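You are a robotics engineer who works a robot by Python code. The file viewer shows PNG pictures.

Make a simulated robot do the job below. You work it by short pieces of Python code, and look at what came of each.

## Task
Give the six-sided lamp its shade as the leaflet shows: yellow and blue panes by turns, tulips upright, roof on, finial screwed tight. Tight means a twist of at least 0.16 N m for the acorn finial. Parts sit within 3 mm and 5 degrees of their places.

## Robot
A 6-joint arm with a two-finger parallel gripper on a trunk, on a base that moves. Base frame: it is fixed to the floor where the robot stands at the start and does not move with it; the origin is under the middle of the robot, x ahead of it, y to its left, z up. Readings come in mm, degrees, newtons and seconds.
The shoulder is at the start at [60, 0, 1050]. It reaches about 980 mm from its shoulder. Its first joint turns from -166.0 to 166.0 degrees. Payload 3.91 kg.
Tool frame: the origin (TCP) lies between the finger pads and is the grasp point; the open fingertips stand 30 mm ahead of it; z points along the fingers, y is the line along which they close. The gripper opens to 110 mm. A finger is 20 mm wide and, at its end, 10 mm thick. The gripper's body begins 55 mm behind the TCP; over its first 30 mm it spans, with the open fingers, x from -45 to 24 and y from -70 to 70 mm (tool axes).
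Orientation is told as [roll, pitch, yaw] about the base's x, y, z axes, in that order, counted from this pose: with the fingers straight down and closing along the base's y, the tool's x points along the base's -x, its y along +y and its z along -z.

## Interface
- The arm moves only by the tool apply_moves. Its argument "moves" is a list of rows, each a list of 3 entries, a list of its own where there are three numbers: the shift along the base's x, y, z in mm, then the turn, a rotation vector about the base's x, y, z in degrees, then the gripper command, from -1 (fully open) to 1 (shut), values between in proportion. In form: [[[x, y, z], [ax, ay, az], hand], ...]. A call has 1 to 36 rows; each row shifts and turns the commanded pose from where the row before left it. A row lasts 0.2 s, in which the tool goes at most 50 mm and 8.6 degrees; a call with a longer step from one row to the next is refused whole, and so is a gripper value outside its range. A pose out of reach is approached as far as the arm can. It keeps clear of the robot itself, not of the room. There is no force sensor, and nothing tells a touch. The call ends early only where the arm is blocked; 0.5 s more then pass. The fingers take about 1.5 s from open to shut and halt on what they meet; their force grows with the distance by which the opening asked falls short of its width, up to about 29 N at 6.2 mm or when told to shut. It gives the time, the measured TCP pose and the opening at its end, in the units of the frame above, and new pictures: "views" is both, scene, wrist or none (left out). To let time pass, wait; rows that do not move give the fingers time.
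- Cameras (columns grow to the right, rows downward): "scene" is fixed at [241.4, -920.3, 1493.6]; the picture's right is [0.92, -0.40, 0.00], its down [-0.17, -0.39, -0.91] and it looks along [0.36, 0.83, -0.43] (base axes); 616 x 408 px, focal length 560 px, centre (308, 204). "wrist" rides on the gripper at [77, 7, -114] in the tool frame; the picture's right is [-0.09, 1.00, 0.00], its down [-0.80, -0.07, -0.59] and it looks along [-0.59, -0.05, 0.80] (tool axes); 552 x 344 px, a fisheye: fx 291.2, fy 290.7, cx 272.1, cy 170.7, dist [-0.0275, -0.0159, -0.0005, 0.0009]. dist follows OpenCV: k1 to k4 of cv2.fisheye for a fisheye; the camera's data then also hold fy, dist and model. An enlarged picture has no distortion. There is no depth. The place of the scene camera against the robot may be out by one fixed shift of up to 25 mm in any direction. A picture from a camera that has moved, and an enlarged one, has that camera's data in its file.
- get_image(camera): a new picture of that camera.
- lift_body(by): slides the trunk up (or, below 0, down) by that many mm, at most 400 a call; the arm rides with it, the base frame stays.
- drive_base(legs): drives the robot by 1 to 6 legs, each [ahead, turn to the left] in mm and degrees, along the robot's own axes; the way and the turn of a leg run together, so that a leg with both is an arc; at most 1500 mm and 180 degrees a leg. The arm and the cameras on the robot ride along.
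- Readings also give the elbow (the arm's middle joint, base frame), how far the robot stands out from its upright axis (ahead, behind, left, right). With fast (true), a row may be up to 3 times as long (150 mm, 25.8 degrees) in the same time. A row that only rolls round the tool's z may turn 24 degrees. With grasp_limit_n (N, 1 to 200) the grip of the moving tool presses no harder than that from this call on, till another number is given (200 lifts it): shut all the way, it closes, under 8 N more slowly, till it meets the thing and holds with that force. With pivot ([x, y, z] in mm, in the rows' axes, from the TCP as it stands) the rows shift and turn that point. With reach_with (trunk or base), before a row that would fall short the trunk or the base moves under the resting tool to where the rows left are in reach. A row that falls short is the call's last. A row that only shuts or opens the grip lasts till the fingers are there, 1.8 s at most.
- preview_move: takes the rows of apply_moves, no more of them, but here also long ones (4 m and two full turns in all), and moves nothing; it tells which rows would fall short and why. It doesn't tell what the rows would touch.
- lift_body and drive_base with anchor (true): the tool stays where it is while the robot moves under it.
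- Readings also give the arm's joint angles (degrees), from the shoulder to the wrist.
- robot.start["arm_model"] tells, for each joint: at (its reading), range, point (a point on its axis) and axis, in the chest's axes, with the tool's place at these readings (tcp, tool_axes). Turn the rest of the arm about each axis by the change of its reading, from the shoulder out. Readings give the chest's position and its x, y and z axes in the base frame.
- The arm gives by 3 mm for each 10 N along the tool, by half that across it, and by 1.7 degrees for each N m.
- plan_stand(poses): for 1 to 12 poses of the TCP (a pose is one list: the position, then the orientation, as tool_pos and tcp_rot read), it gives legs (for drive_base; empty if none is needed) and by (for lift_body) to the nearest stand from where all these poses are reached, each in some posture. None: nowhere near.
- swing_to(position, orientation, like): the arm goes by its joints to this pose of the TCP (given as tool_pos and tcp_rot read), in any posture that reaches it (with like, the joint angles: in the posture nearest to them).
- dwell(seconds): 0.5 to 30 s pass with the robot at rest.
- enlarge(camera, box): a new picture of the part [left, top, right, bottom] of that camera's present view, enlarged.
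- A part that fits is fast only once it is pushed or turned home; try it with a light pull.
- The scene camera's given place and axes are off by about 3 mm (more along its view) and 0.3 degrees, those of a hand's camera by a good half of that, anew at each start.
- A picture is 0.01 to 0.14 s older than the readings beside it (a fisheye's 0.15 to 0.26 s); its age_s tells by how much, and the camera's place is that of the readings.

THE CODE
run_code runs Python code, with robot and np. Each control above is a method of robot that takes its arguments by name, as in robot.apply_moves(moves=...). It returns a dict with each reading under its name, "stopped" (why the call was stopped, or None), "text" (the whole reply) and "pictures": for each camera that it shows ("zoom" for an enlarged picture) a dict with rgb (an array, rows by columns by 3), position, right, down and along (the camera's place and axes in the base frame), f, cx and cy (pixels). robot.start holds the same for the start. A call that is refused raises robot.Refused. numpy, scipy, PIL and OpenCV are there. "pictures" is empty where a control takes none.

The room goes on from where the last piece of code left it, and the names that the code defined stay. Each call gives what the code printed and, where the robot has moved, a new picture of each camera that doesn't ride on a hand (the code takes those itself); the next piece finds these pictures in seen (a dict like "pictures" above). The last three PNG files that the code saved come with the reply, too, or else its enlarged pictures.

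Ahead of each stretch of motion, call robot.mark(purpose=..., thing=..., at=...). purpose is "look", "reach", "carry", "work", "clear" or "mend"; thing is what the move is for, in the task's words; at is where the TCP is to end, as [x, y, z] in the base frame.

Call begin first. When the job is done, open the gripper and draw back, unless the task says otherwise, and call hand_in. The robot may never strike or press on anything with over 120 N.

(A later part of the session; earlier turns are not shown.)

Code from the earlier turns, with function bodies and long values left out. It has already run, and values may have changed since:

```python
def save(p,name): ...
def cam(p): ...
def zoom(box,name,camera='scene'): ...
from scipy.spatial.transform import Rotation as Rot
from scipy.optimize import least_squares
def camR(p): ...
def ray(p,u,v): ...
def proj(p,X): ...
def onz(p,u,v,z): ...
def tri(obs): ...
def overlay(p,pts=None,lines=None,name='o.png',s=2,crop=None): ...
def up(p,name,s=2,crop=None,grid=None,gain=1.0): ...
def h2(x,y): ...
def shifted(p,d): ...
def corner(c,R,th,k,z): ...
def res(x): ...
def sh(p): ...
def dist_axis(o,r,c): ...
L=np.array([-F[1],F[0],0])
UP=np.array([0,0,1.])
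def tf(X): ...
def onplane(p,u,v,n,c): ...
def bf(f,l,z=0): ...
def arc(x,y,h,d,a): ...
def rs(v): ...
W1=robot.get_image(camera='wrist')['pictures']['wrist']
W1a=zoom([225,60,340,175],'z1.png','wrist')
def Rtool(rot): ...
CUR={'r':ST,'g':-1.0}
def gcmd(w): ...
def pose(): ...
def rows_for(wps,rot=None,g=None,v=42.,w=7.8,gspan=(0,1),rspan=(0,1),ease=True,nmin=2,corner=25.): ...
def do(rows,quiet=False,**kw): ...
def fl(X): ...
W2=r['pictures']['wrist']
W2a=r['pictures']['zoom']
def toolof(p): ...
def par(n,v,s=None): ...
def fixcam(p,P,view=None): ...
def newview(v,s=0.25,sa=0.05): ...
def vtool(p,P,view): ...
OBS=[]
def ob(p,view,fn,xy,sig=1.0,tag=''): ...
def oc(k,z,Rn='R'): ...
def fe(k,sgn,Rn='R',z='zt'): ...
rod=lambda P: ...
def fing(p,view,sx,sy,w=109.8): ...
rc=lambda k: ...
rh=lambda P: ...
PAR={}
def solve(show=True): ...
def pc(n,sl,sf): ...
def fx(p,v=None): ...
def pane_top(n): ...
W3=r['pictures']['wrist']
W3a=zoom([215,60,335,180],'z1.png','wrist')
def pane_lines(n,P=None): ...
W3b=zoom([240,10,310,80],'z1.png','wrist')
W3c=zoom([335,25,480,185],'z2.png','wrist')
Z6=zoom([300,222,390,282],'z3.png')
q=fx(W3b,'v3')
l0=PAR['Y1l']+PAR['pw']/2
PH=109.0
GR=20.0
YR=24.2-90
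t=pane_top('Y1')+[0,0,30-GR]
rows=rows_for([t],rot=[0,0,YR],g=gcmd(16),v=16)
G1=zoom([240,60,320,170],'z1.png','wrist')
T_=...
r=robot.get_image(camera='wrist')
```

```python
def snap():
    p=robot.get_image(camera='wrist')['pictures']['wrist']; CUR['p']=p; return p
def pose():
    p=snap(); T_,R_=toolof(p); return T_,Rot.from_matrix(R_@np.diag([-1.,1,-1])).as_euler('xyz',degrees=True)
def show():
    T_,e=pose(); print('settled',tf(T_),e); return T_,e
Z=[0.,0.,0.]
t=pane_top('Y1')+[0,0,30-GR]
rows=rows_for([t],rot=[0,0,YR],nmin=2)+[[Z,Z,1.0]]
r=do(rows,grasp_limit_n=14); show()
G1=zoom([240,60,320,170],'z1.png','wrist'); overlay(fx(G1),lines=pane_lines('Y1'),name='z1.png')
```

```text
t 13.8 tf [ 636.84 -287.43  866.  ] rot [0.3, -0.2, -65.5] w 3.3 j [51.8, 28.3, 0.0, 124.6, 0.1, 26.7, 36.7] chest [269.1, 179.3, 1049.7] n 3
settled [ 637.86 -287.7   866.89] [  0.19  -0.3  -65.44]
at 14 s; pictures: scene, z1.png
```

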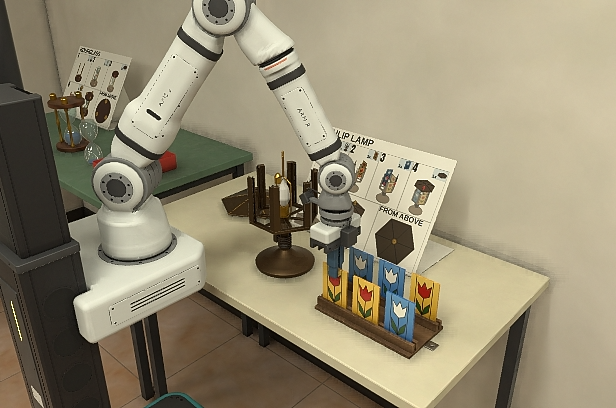

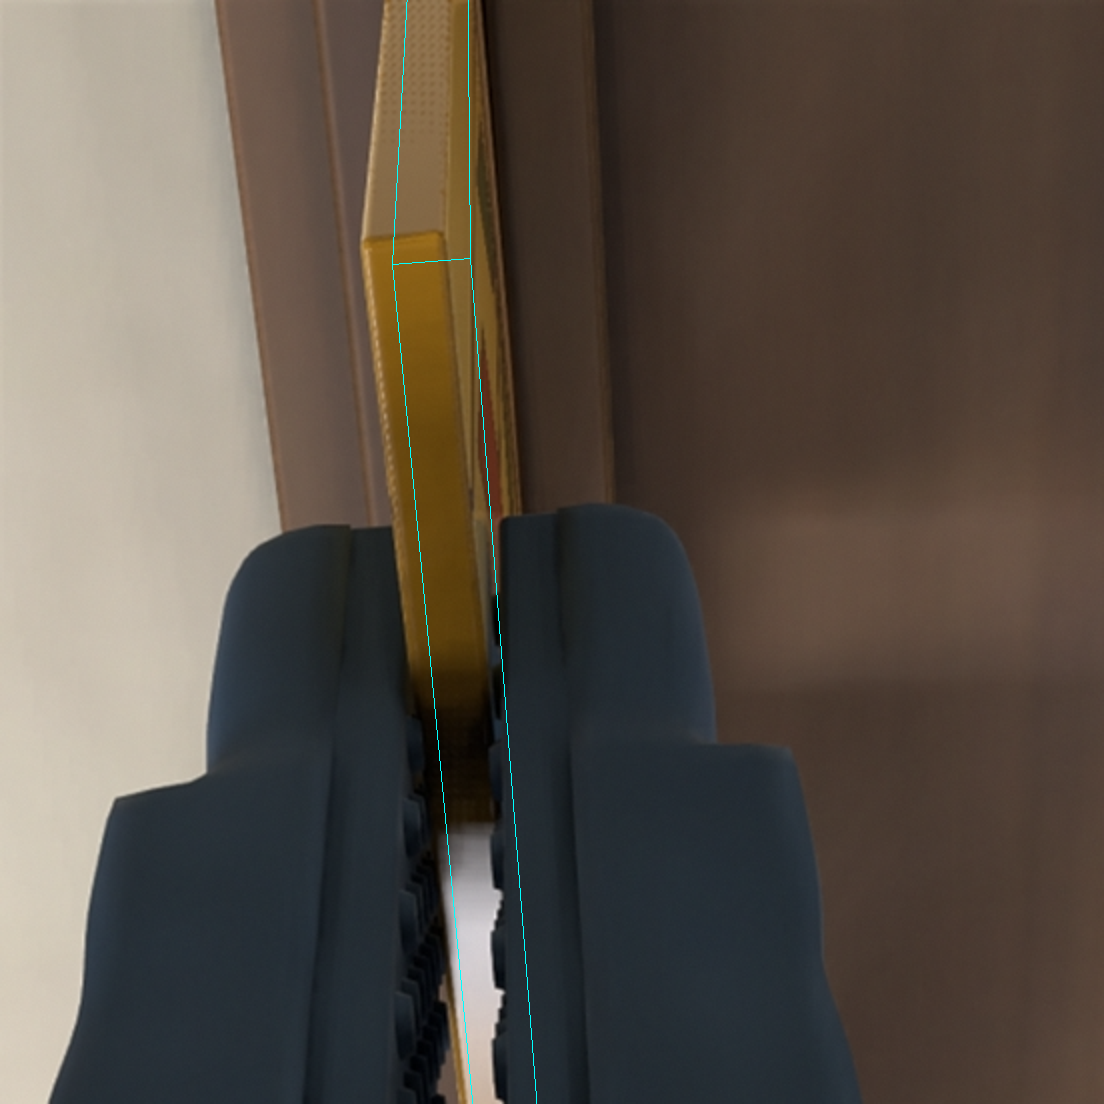

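```python
def face(k,P=None):
    P=P or PAR; a=np.radians(P['th']+30+60*k); n=np.array([np.cos(a),np.sin(a),0]); ap=(P['R']+P['Ri'])/2*np.cos(np.pi/6)
    return np.array([P['cx'],P['cy'],0])+ap*n,n,np.degrees(a)%360
def face_yaw(k):
    y=face(k)[2]-90
    return (y-YR+90)%180-90+YR
for k in range(6): print(k,tf(face(k)[0]),face(k)[2],face_yaw(k))
BOT=PH+30-GR
def carry(k,via=None):
    p0,_=pose(); c=face(k)[0]; zh=PAR['zt']+8+BOT
    robot.mark(purpose='carry',thing=CUR['thing'],at=fl(c+[0,0,PAR['zr']+BOT]))
    w=[np.r_[p0[:2],zh+14]]+([np.r_[v[:2],zh+14] for v in via] if via else [])+[c+[0,0,zh+14],c+[0,0,zh]]
    cr=[75]+[40]*(len(w)-3)+[14]
    Ltot=np.linalg.norm(np.diff(np.array([p0]+w),axis=0),axis=1).sum()
    rows=rows_for(w,rot=[0,0,face_yaw(k)],corner=cr,rspan=(140/Ltot,0.97))
    return rows+[[Z,Z,1.0]]
CUR['thing']='first yellow pane'
rows=carry(1); print(robot.preview_move(moves=rows)['text'])
r=do(rows); show()
H1=zoom([235,20,315,100],'z1.png','wrist'); up(H1,'z1.png',2,gain=1.4)
S1=zoom([245,145,335,205],'z2.png'); up(S1,'z2.png',2,gain=1.4)
up(CUR['p'],'w.png',2)
```

```text
0 [644.37 -62.21   0.  ] 204.02300388601714 -65.97699611398285
1 [ 678.93 -122.74    0.  ] 264.02300388601714 -5.97699611398285
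2 [ 748.64 -123.08    0.  ] 324.02300388601714 -125.97699611398285
3 [783.78 -62.88   0.  ] 24.023003886017193 -65.9769961139828
4 [749.22  -2.35   0.  ] 84.02300388601714 -5.97699611398285
5 [679.51  -2.01   0.  ] 144.02300388601714 -125.97699611398285
every row is in reach
t 17.3 tf [ 680.54 -122.61 1111.5 ] rot [-0.1, 0.2, -6.1] w 3.3 j [29.0, -5.3, 0.0, 122.2, -0.1, 63.3, 0.3] chest [269.1, 179.5, 1049.8] n 16
settled [ 679.59 -122.95 1111.92] [-0.06  0.21 -6.19]
at 17 s; pictures: scene, z1.png, z2.png, w.png
```

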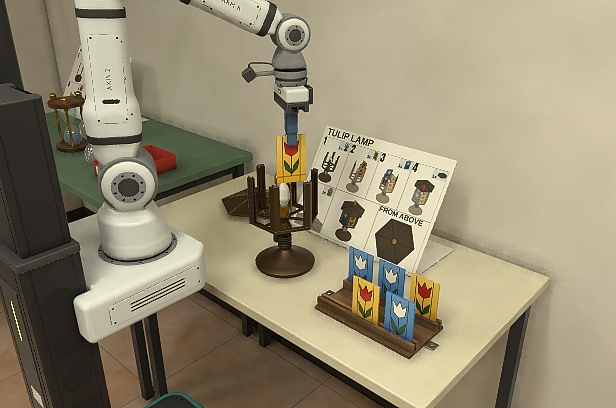

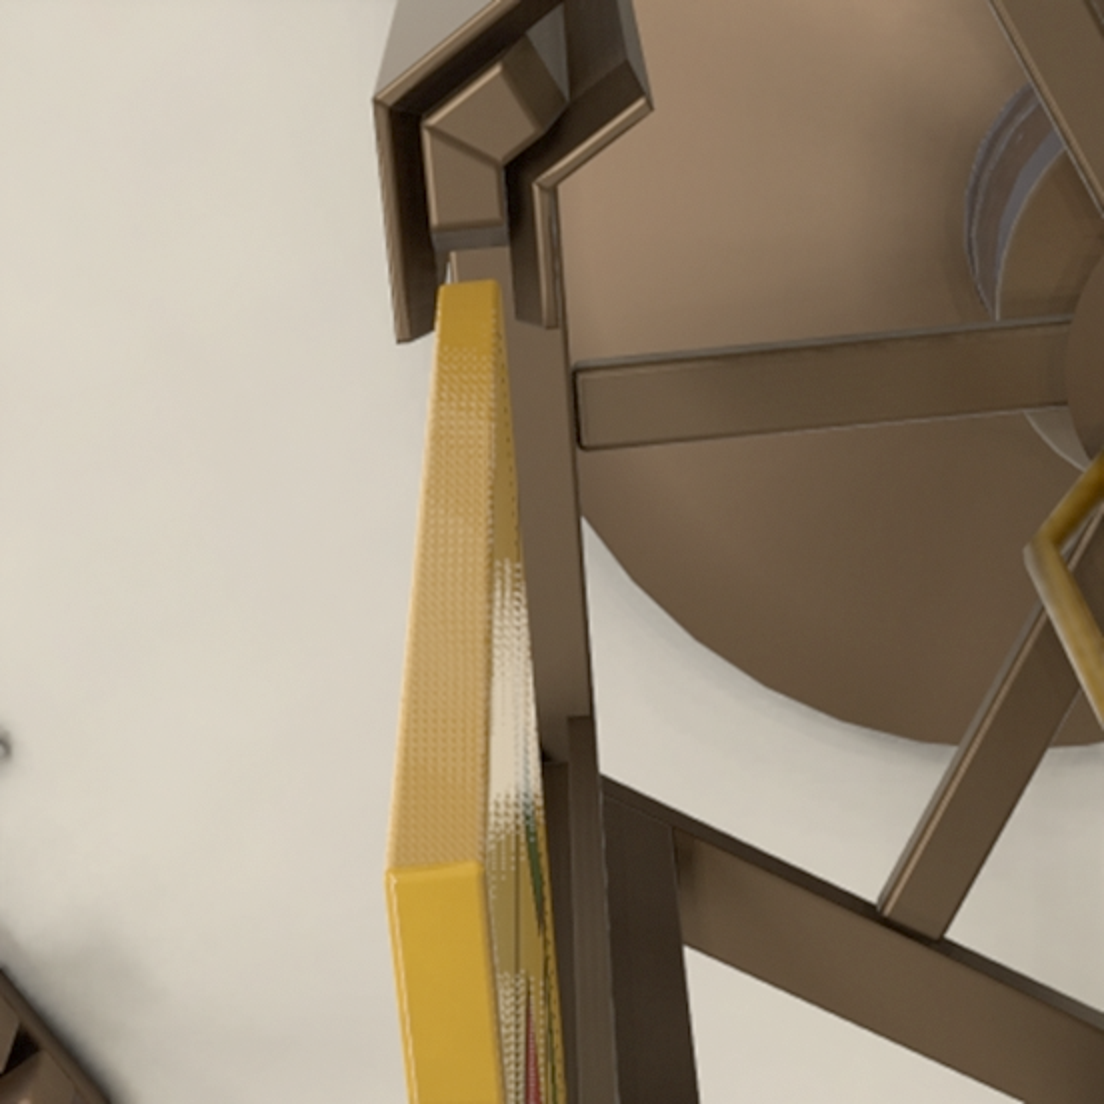

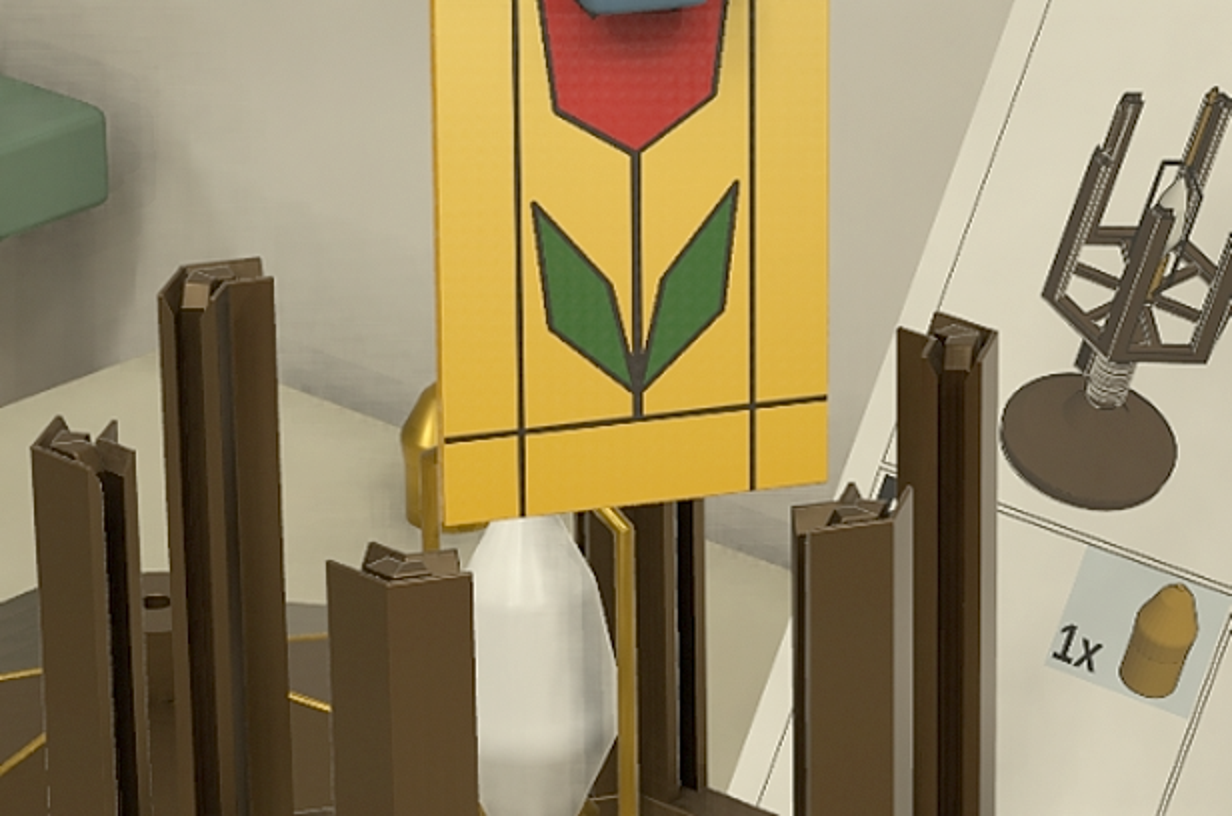

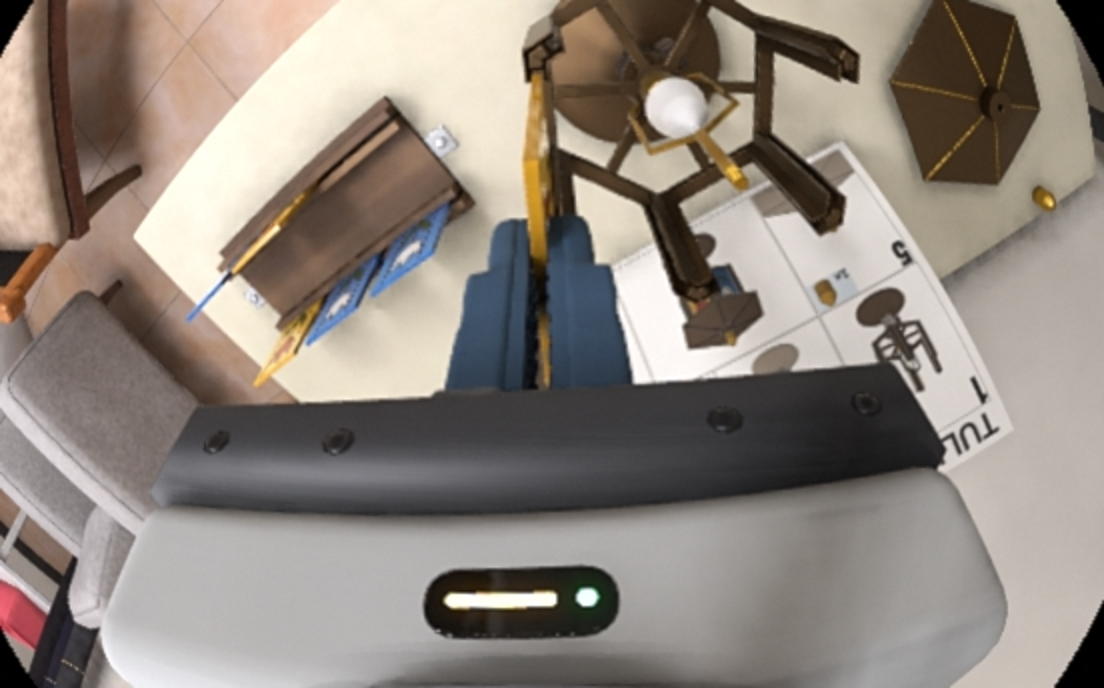

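```python
H1b=zoom([305,15,435,160],'z1.png','wrist'); up(H1b,'z1.png',2,gain=1.5)
S1b=zoom([255,120,345,180],'z2.png'); up(S1b,'z2.png',2,gain=1.2)
H1c=zoom([435,0,540,110],'z3.png','wrist'); up(H1c,'z3.png',2,gain=1.3)
```

```text
at 17 s; pictures: z1.png, z2.png, z3.png
```

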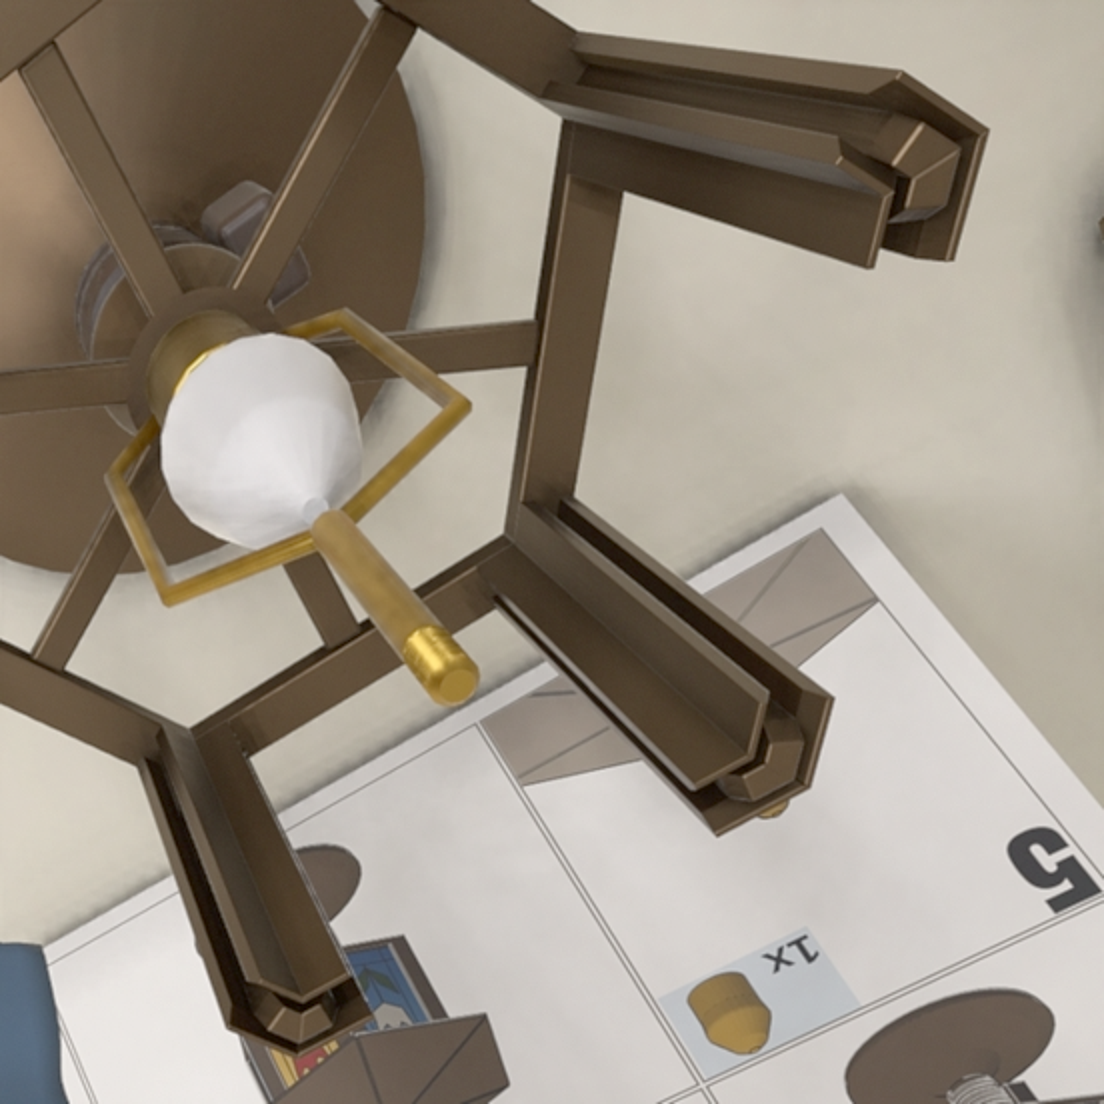

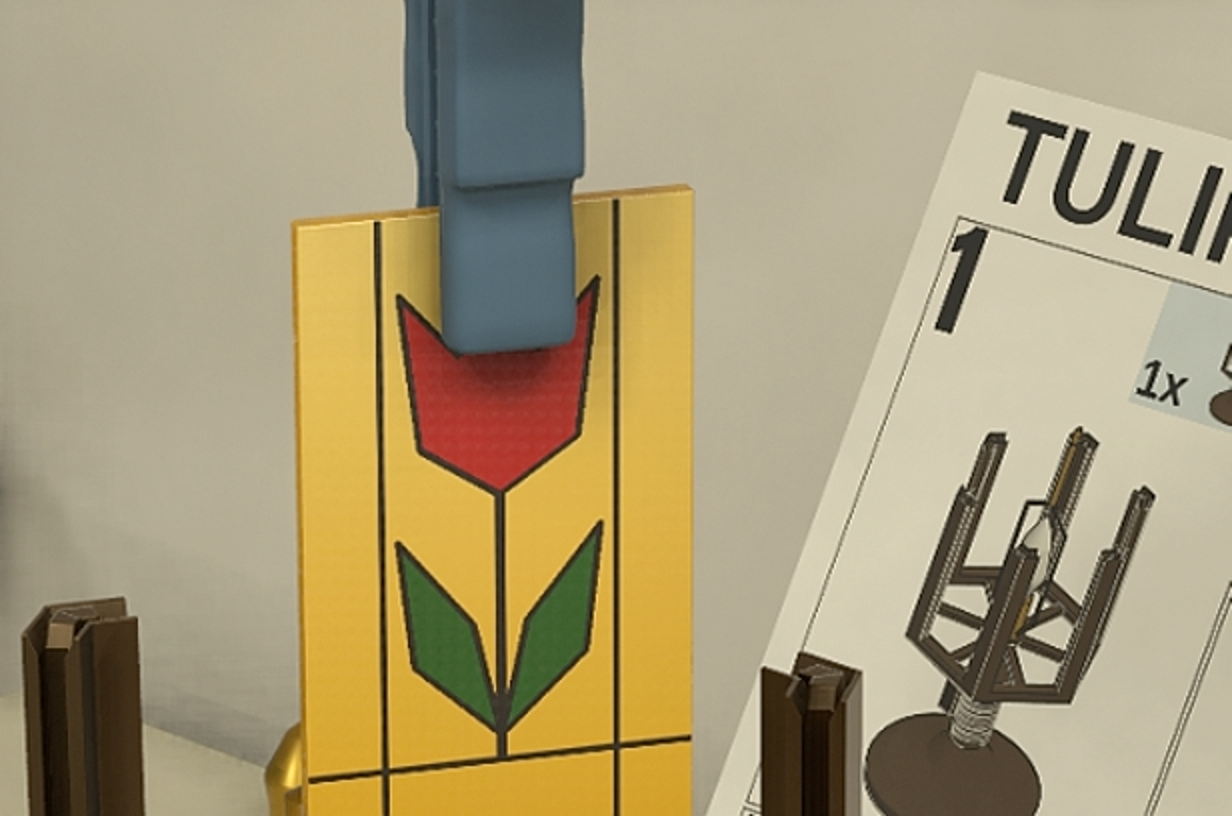

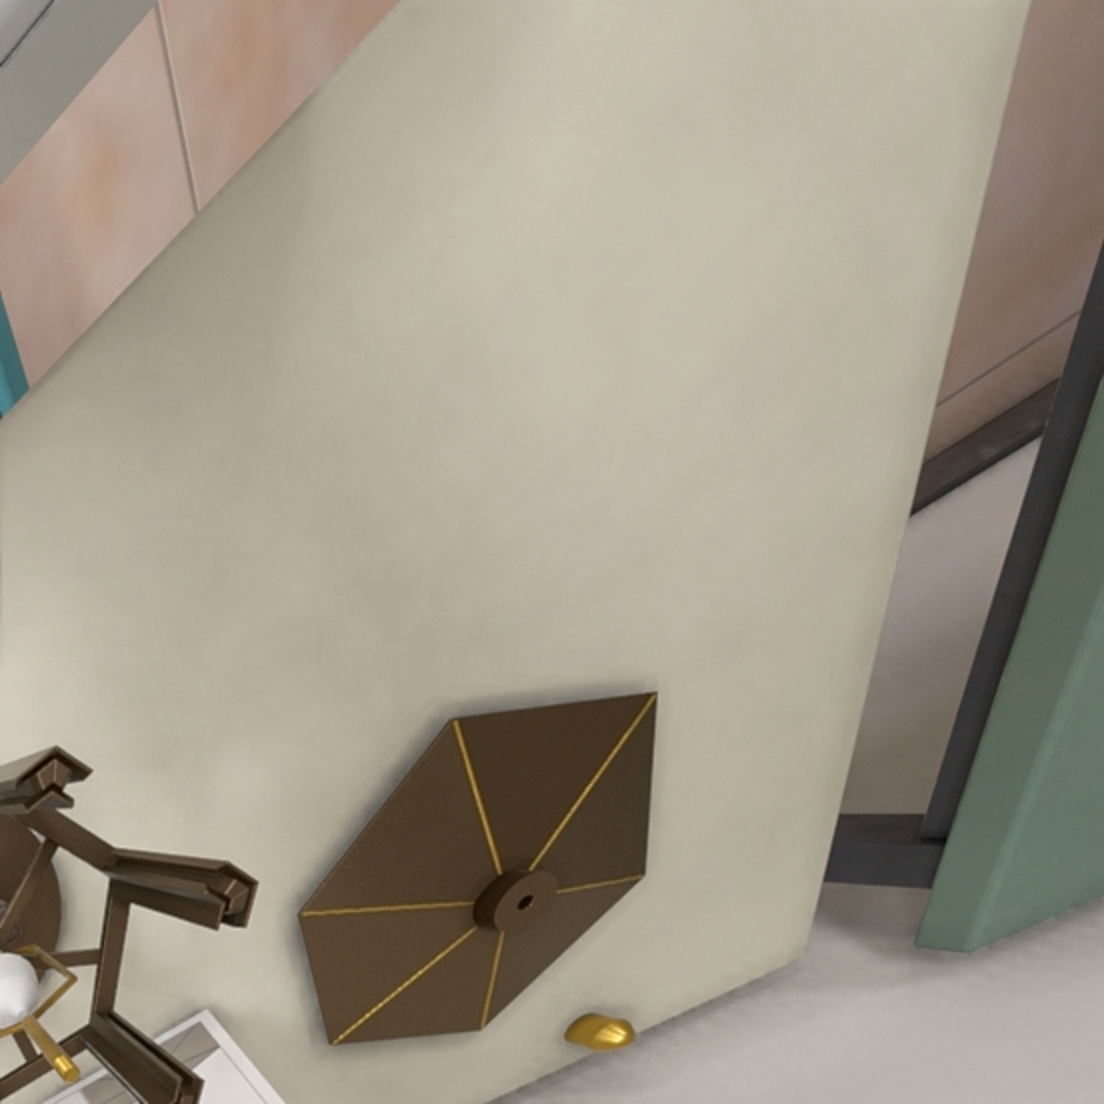

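```python
for v in ('v1','v2','v3'): newview(v,0.6,0.12)
newview('v4',0.6,0.12)
par('ph',109,1)
ob(H1,'v4',oc(1,'zt'),(374,99),1.5,'4'); ob(H1,'v4',fe(1,1),(397,344),1.5,'4'); ob(H1,'v4',oc(1,'zt','Ri'),(557,184),1.5,'4'); ob(H1,'v4',fe(1,1,'Ri'),(559,327),1.5,'4'); ob(H1,'v4',fe(1,-1,'Ri'),(654,107),1.5,'4'); ob(H1,'v4',fe(2,-1,'Ri','zr'),(592,715),2,'4')
ob(H1b,'v4',oc(5,'zt'),(990,130),1.5,'4'); ob(H1b,'v4',fe(5,1),(901,71),1.5,'4'); ob(H1b,'v4',fe(5,-1),(954,261),1.5,'4'); ob(H1b,'v4',oc(4,'zt'),(809,794),1.5,'4'); ob(H1b,'v4',fe(4,1),(834,697),1.5,'4'); ob(H1b,'v4',fe(4,-1),(718,837),1.5,'4')
ob(H1b,'v4',oc(3,'zt'),(297,1054),1.5,'4'); ob(H1b,'v4',rod,(457,684),1.5,'4rod'); ob(H1b,'v4',oc(3,'zb','Ri'),(190,728),1.5,'4b'); ob(H1b,'v4',oc(4,'zb','Ri'),(504,534),1.5,'4b'); ob(H1b,'v4',fe(5,-1,'R','zr'),(623,191),1.5,'4r')
for k,q in {0:(453,719),1:(300,914),2:(332,1045),3:(483,1030),4:(646,877),5:(658,692)}.items(): ob(H1c,'v4',rc(k),q,1.2,'roof4')
ob(H1c,'v4',rh,(525,902),1,'roofh4')
# held pane: pose in the face frame (t along tool x, n along tool y, up)
def held(name,k,yaw,sx,sy,top):
    def f(P):
        c,n,a=face(k,P); y=np.radians(a-90+180*round((yaw-(a-90))/180))
        ex=-np.array([np.cos(y),np.sin(y),0]); ey=np.array([-np.sin(y),np.cos(y),0])
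        Rl=Rot.from_rotvec(ex*P[name+'a']+ey*P[name+'b']+UP*P[name+'c'],degrees=True).as_matrix()
        return c+ex*P[name+'x']+ey*P[name+'y']+UP*(P['zt']+P[name+'z'])+Rl@(ex*sx*P['pw']/2+ey*sy*P['pt']/2+UP*top*P['ph'])
    return f
def newheld(n): 
    for a in 'xy': par(n+a,0,3)
    par(n+'z',8,3)
    for a in 'abc': par(n+a,0,1.0)
newheld('h1'); yw=-6
ob(H1,'v4',held('h1',1,yw,1,-1,0),(440,284),1.5,'h'); ob(H1,'v4',held('h1',1,yw,1,1,0),(498,279),1.5,'h'); ob(H1,'v4',held('h1',1,yw,1,-1,1),(386,871),2,'h'); ob(H1,'v4',held('h1',1,yw,1,1,1),(480,862),2,'h')
ob(S1,None,held('h1',1,yw,1,-1,0),(445,527),1,'hs'); ob(S1,None,held('h1',1,yw,-1,-1,0),(827,482),1,'hs'); ob(S1b,None,held('h1',1,yw,1,-1,1),(299,226),1,'hs'); ob(S1b,None,held('h1',1,yw,-1,-1,1),(694,189),1,'hs')
solve('all')
```

```text
wtx=-2.72(0.27) wrx=-0.01(0.07) srx=-0.02(0.07) stx=-0.66(2.11) wty=0.35(0.25) wry=-0.03(0.08) sry=0.14(0.05) sty=5.70(1.87) wtz=-0.51(0.72) wrz=-0.20(0.08) srz=0.02(0.09) stz=-7.25(2.00) cx=676.47(0.36) cy=236.93(0.37) th=174.03(0.10) R=86.81(0.16) zt=986.18(0.77) zr=873.78(0.85) zb=867.41(0.85) zrod=1042.29(0.78) Ri=74.20(0.14) hg=28.96(0.07) pad=0.84(0.12) tip=30.05(0.66) fw=9.74(0.10) v1x=0.32(0.51) v1y=-0.44(0.58) v1z=0.12(0.43) v1a=-0.02(0.08) v1b=-0.10(0.09) v1c=-0.01(0.08) v2x=-0.12(0.35) v2y=0.55(0.40) v2z=-0.08(0.36) v2a=-0.09(0.08) v2b=-0.11(0.08) v2c=0.43(0.09) rx=721.77(0.80) ry=595.97(0.79) rth=204.94(0.15) rR=115.11(0.35) rz=750.22(1.19) rzt=792.84(1.14) pw=65.79(0.16) pt=3.63(0.09) pz=856.38(0.86) pth=24.08(0.14) Y1f=638.06(0.51) Y1l=-288.63(0.50) Y2f=637.77(0.59) Y2l=-371.92(0.60) B3f=637.33(0.72) B3l=-454.86(0.71) B1f=728.42(0.53) B1l=-289.07(0.51) B2f=728.01(0.62) B2l=-372.18(0.61) Y3f=727.56(0.76) Y3l=-455.39(0.73) v3x=-0.63(0.50) v3y=-0.02(0.48) v3z=-0.34(0.48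) v3a=0.10(0.12) v3b=0.07(0.11) v3c=-0.13(0.10) v4x=0.38(0.38) v4y=-0.08(0.38) v4z=0.30(0.42) v4a=-0.08(0.09) v4b=0.11(0.09) v4c=0.03(0.08) ph=109.87(0.38) h1x=0.34(0.17) h1y=-0.21(0.36) h1z=7.11(0.34) h1a=0.05(0.11) h1b=0.56(0.12) h1c=0.00(0.57)
rms 0.7267313376113428 big: [(130, '4r', [0.8, -7.4])]
at 17 s; pictures: none, as the robot has not moved
```

```python
del OBS[130]
PH=109.8; BOT=PH+30-GR
def axes_for(k):
    y=np.radians(face_yaw(k)); return -np.array([np.cos(y),np.sin(y),0]),np.array([-np.sin(y),np.cos(y),0])
def insert_rows(k,x,y,a,b,c,steps,g=1.0):
    """x,y: offset of the pane's foot; a,b,c: its tilt. steps: list of downward steps; first row carries the correction"""
    ex,ey=axes_for(k); rv=-(ex*a+ey*b+UP*c)
    foot=np.array([0,0,-BOT]); sh_=-(ex*x+ey*y)-(Rot.from_rotvec(rv,degrees=True).apply(foot)-foot)
    rows=[[fl(-UP*s),Z,g] for s in steps]
    rows[0]=[fl(sh_-UP*steps[0]),fl(rv),g]
    return rows
T0,e0=pose()
r=do(insert_rows(1,0.3,-0.2,0,0.5,0,[2,4,6,8,10,10])+[[Z,Z,1.0]]); T1,e1=show(); print(T1-T0,e1-e0)
H=zoom([235,20,315,100],'z1.png','wrist'); up(H,'z1.png',2,gain=1.4)
S=zoom([245,145,335,205],'z2.png')
def lamp_lines(P=None):
    P=P or PAR
    Ls=[[oc(k,'zr')(P) for k in range(7)]]
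    for k in range(6): Ls+=[[fe(k,-1)(P),oc(k,'zt')(P),fe(k,1)(P)],[fe(k,-1,'Ri')(P),oc(k,'zt','Ri')(P),fe(k,1,'Ri')(P)]]
    Ls.append([rod(P),rod(P)-[0,0,50]])
    return Ls
overlay(fx(S),lines=lamp_lines(),name='z2.png')
```

```text
t 18.8 tf [ 678.28 -122.03 1072.2 ] rot [-0.1, -0.3, -6.1] w 3.3 j [29.0, -3.3, 0.0, 126.8, -0.1, 56.1, 0.4] chest [269.4, 179.3, 1049.8] n 7
settled [ 678.95 -120.73 1072.82] [-0.1  -0.3  -6.23]
[ -1.5    1.76 -39.1 ] [-0.04 -0.51 -0.04]
at 19 s; pictures: scene, z1.png, z2.png
```

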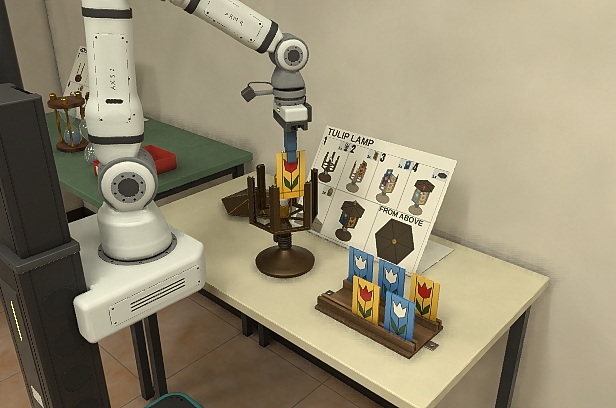

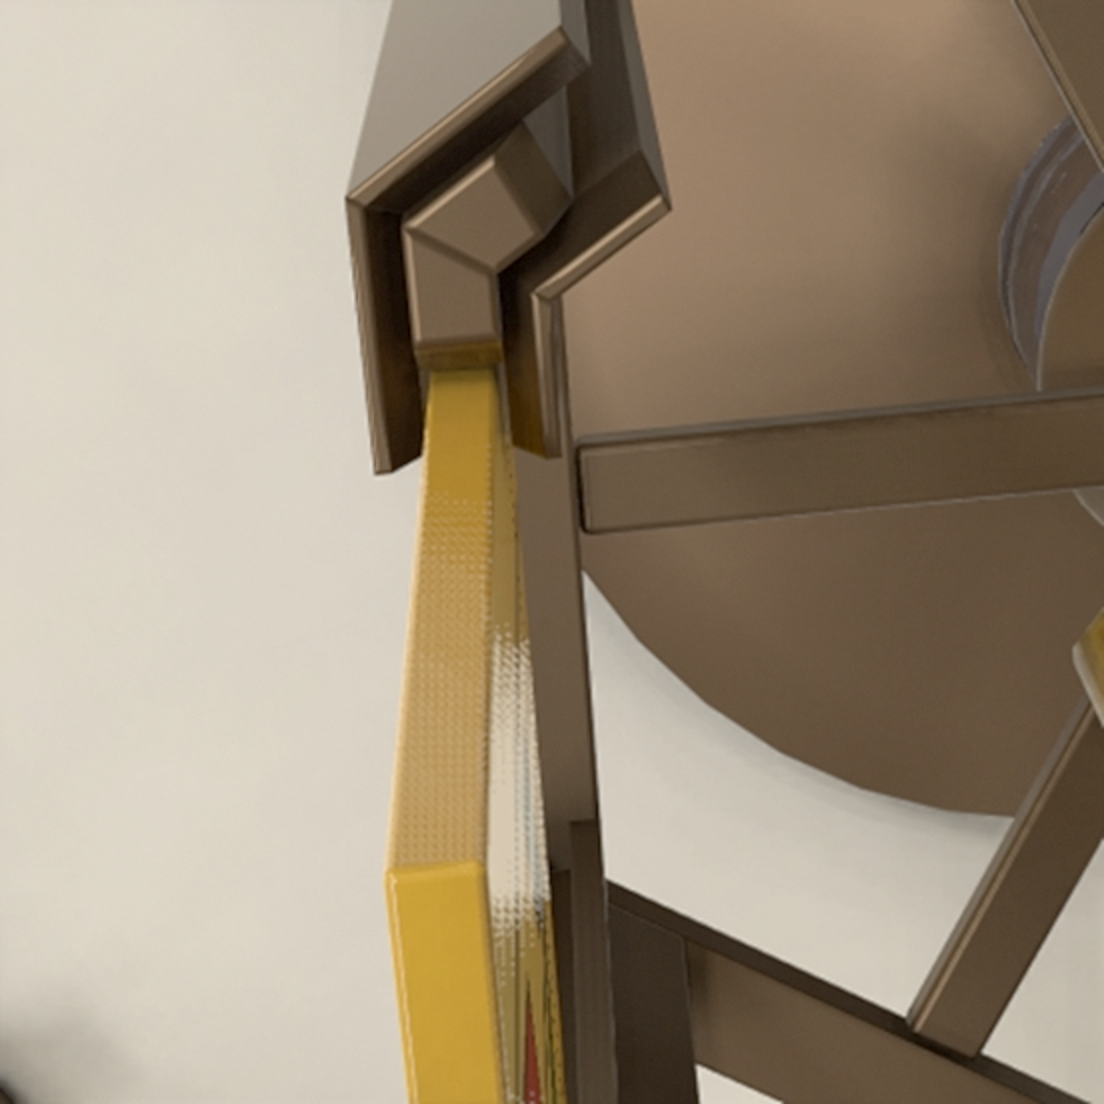

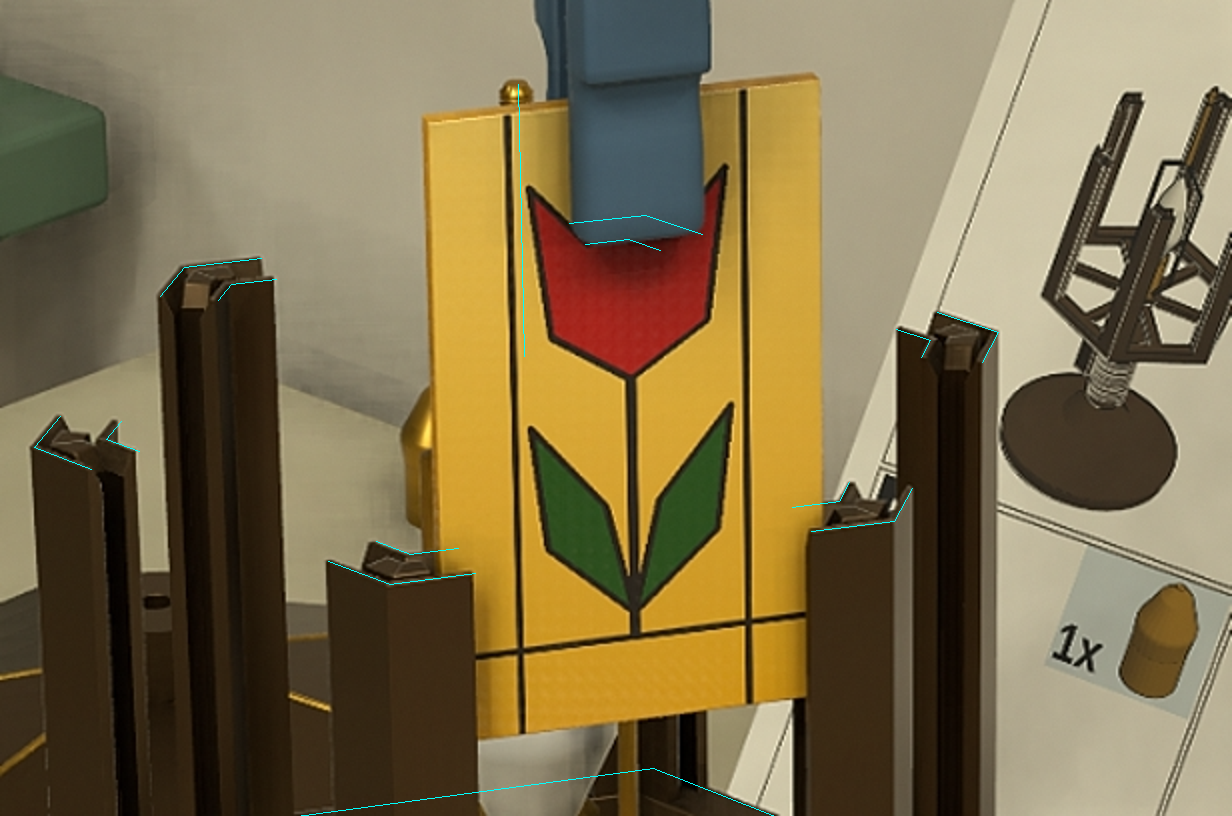

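```python
def local(k,lampobs,paneobs,z0=8,lampfree=False):
    """lampobs: (pic,fn,xy); paneobs: (pic,(sx,sy,top),xy). Lamp and camera mounts fixed, view pose free."""
    pri={'u'+a:(0,0.7) for a in 'xyz'}; pri.update({'u'+a:(0,0.15) for a in 'abc'})
    pri.update({'hx':(0,3),'hy':(0,3),'hz':(z0,3),'ha':(0,.6),'hb':(0,1),'hc':(0,.6)})
    if lampfree: pri.update({'cx':(PAR['cx'],2),'cy':(PAR['cy'],2),'th':(PAR['th'],1)})
    names=list(pri); yw=face_yaw(k)
    O=[(p,fn,xy) for p,fn,xy in lampobs]+[(p,held('h',k,yw,*s),xy) for p,s,xy in paneobs]
    def rs(x):
        P=dict(PAR); P.update(zip(names,x))
        return np.r_[np.concatenate([(proj(fixcam(p,P,'u'),fn(P))[0]-np.array(h2(*xy))-.5) for p,fn,xy in O]),[(P[n]-pri[n][0])/pri[n][1] for n in names]]
    s=least_squares(rs,[pri[n][0] for n in names],loss='soft_l1',f_scale=2); sd=np.sqrt(np.diag(np.linalg.pinv(s.jac.T@s.jac)))
    print(' '.join(f'{n}={v:.2f}({e:.2f})' for n,v,e in zip(names,s.x,sd))); print('res',np.round(s.fun[:2*len(O)],1))
    return dict(zip(names,s.x))
q=local(1,[(H,oc(1,'zt'),(344,199)),(H,fe(1,1),(374,474)),(H,fe(1,1,'Ri'),(561,456)),(H,fe(1,-1,'Ri'),(672,208)),(H,fe(1,-1),(563,26)),(H,fe(2,-1,'Ri','zr'),(597,820))],
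  [(H,(1,-1,1),(386,871)),(H,(1,1,1),(480,862)),(S,(1,-1,1),(429,122)),(S,(-1,-1,1),(819,78))],z0=-32)
```

```text
ux=0.97(0.15) uy=-1.57(0.22) uz=0.58(0.57) ua=-0.02(0.10) ub=-0.08(0.08) uc=0.07(0.12) hx=0.62(0.86) hy=0.35(1.12) hz=-31.87(0.29) ha=-0.01(0.56) hb=0.23(0.41) hc=0.46(0.57)
res [-0.5 -1.  -0.7  1.5  0.9  1.7  0.9  1.4 -1.  -1.1  0.3 -1.  -0.5 -0.3  0.5 -0.3  1.5 -0.9  2.  -0.1]
at 19 s; pictures: none, as the robot has not moved
```

```python
r=do([[fl(-UP*s),Z,1.0] for s in [7,13,16,16,14,9,4,1.5]]+[[Z,Z,1.0]]); show()
H=zoom([235,20,315,100],'z1.png','wrist'); up(H,'z1.png',2,gain=1.4)
S=zoom([235,140,340,250],'z2.png')
def seat_lines(k,P=None):
    P=dict(P or PAR); P.update(hx=0,hy=0,hz=P['zr']-P['zt'],ha=0,hb=0,hc=0); yw=face_yaw(k)
    return [[held('h',k,yw,*s)(P) for s in [(1,-1,1),(-1,-1,1),(-1,1,1),(1,1,1),(1,-1,1)]]]
overlay(fx(S),lines=lamp_lines()+seat_lines(1),name='z2.png')
S=zoom([255,175,345,235],'z3.png'); overlay(fx(S),lines=lamp_lines()+seat_lines(1),name='z3.png')
```

```text
t 20.6 tf [ 678.15 -122.31  994.3 ] rot [0.0, -0.2, -6.1] w 3.3 j [29.1, 4.1, 0.0, 133.4, 0.0, 42.3, 0.2] chest [269.3, 179.5, 1049.8] n 9
settled [ 678.57 -122.    992.96] [ 0.03 -0.27 -6.14]
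at 21 s; pictures: scene, z1.png, z2.png, z3.png
```

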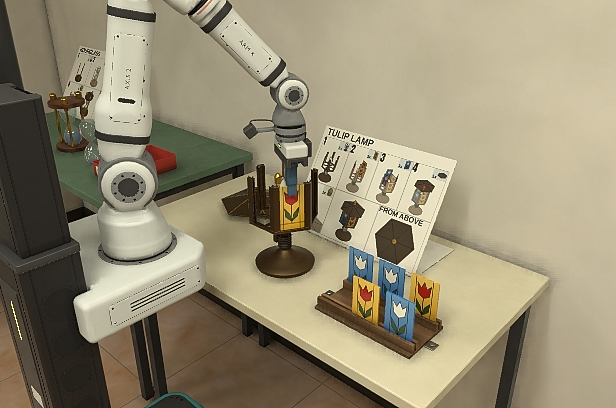

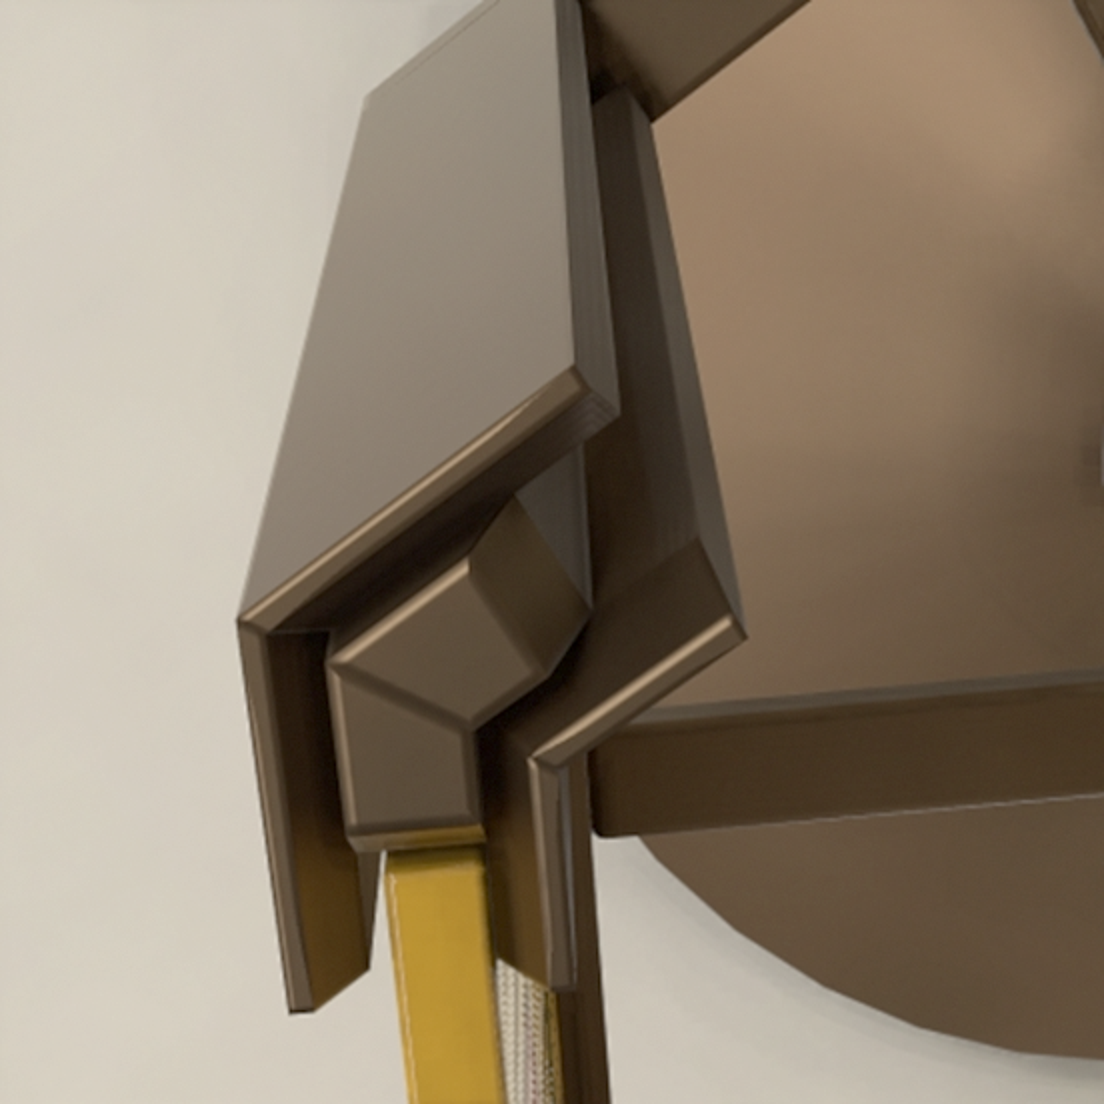

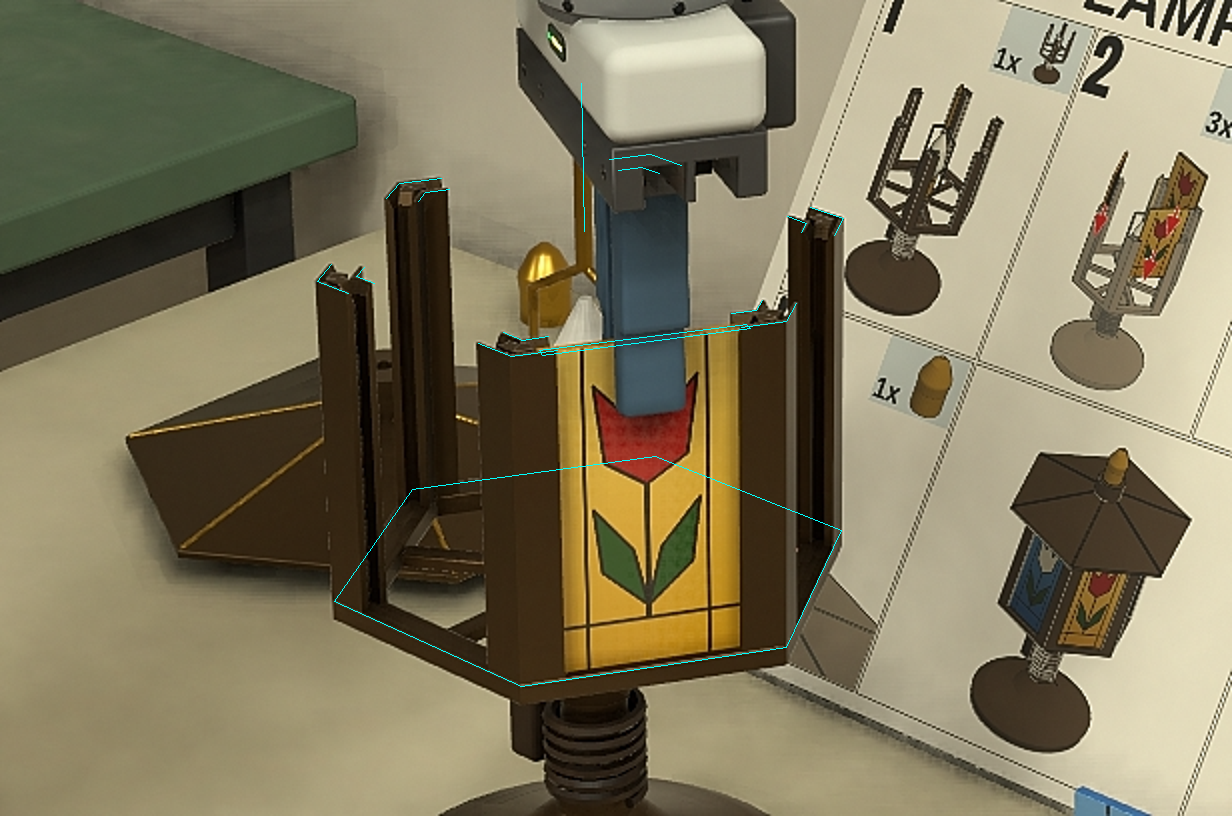

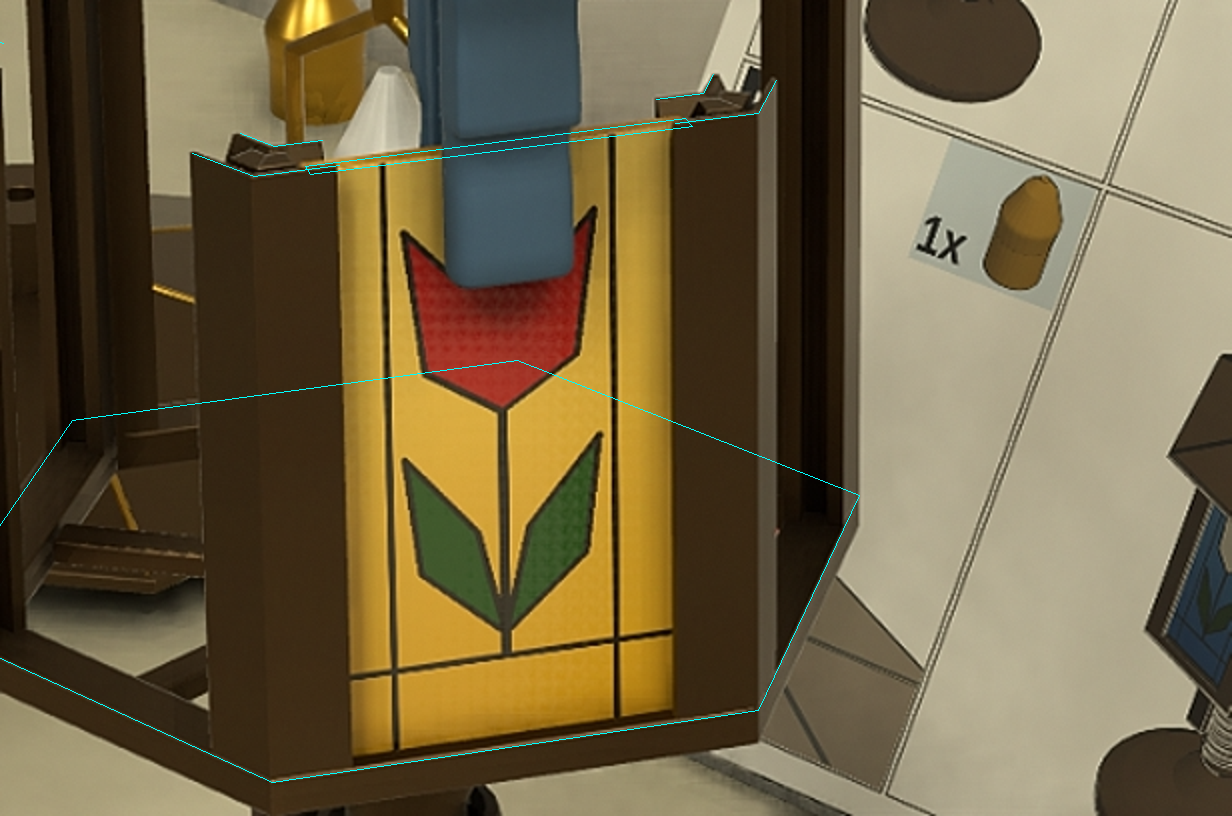

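```python
def measured():
    p=snap(); T_,R_=toolof(p); return T_,Rot.from_matrix(R_@np.diag([-1.,1,-1]))
CUR['T'],CUR['R']=measured(); CUR['T']=CUR['T']+0.5*(bf(678.9,-122.5,992.2)-CUR['T'])
def pose(): return CUR['T'].copy(),CUR['R'].as_euler('xyz',degrees=True)
def do(rows,k=0.3,**kw):
    for i in range(0,len(rows),36):
        part=rows[i:i+36]
        r=robot.apply_moves(moves=part,**kw); CUR['r']=r; CUR['g']=part[-1][2]
        for a in part:
            CUR['T']=CUR['T']+a[0]; CUR['R']=Rot.from_rotvec(a[1],degrees=True)*CUR['R']
        if r['stopped']: print('STOPPED',r['stopped']); print(r['text']); k=1; break
    T_,R_=measured(); dT=T_-CUR['T']; dR=(R_*CUR['R'].inv()).as_rotvec(degrees=True)
    CUR['T']=CUR['T']+k*dT; CUR['R']=Rot.from_rotvec(k*dR,degrees=True)*CUR['R']
    print('t',r['time_s'],'n',len(rows),'meas',tf(T_),R_.as_euler('xyz',degrees=True),'dev',tf(dT),dR,'w',r['gripper_width'],'j',r['joint angles'])
    return r
YR=24.1-90
def release_and_reach(n,thing,via=None):
    p0,_=pose(); t=pane_top(n)+[0,0,30-GR]
    robot.mark(purpose='clear',thing=CUR['thing'],at=fl(p0+[0,0,45]))
    g=gcmd(20)
    do([[Z,Z,g],[[0,0,7.],Z,g],[[0,0,16.],Z,g],[[0,0,22.],Z,g]],k=0)
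    CUR['thing']=thing
    robot.mark(purpose='reach',thing=thing,at=fl(t))
def reach_rows(n,via=(),zt=1050):
    p0,_=pose(); t=pane_top(n)+[0,0,30-GR]
    w=[np.r_[p0[:2],zt]]+[np.r_[v[:2],zt] for v in via]+[np.r_[t[:2],zt-25],t]
    cr=[28]+[40]*len(via)+[85]
    Ltot=np.linalg.norm(np.diff(np.array([p0]+w),axis=0),axis=1).sum()
    rows=rows_for(w,rot=[0,0,YR],corner=cr,rspan=(45/Ltot,1-90/Ltot),g=gcmd(22))
    return rows
def release_reach(n,thing,via=()):
    p0,_=pose(); t=pane_top(n)+[0,0,30-GR]
    robot.mark(purpose='clear',thing=CUR['thing'],at=fl(p0+[0,0,45]))
    do([[Z,Z,gcmd(22)]],k=0)
    CUR['thing']=thing; robot.mark(purpose='reach',thing=thing,at=fl(t))
    rows=reach_rows(n,via,zt=1062)
    return rows
def path_of(rows):
    return np.array([tf(q) for q in pose()[0]+np.cumsum([a[0] for a in rows],axis=0)])
print(path_of(reach_rows('Y2',zt=1062)))
```

```text
[[ 678.74 -122.25 1003.01]
 [ 678.74 -122.25 1026.49]
 [ 676.65 -134.98 1057.78]
 [ 670.36 -173.27 1056.89]
 [ 664.06 -211.7  1053.04]
 [ 657.75 -250.13 1049.2 ]
 [ 651.45 -288.55 1045.34]
 [ 645.33 -325.85 1035.87]
 [ 640.43 -355.7  1011.83]
 [ 638.11 -369.86  975.82]
 [ 637.77 -371.92  936.81]
 [ 637.77 -371.92  900.29]
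 [ 637.77 -371.92  876.82]
 [ 637.77 -371.92  866.38]]
at 21 s; pictures: none, as the robot has not moved
```

```python
def grasp_view(n):
    G=zoom([240,60,320,170],'z1.png','wrist'); overlay(fx(G),lines=pane_lines(n),name='z1.png'); return G
rows=release_reach('Y2','second yellow pane'); r=do(rows+[[Z,Z,rows[-1][2]]]); G=grasp_view('Y2')
S=zoom([235,150,340,245],'z2.png'); overlay(fx(S),lines=lamp_lines()+seat_lines(1),name='z2.png')
```

```text
t 21.6 n 1 meas [ 676.89 -119.58  991.96] [ 0.   -0.27 -6.24] dev [-1.85  2.67 -0.62] [-0.03  0.   -0.1 ] w 22.3 j [29.1, 4.1, 0.0, 133.5, 0.0, 42.1, 0.3]
t 25.1 n 15 meas [ 637.07 -370.14  864.51] [ -0.14   0.3  -65.59] dev [-0.7   1.78 -1.87] [0.22 0.25 0.31] w 22.3 j [57.7, 34.6, 0.0, 111.7, 0.2, 34.0, 30.9]
at 25 s; pictures: scene, z1.png, z2.png
```

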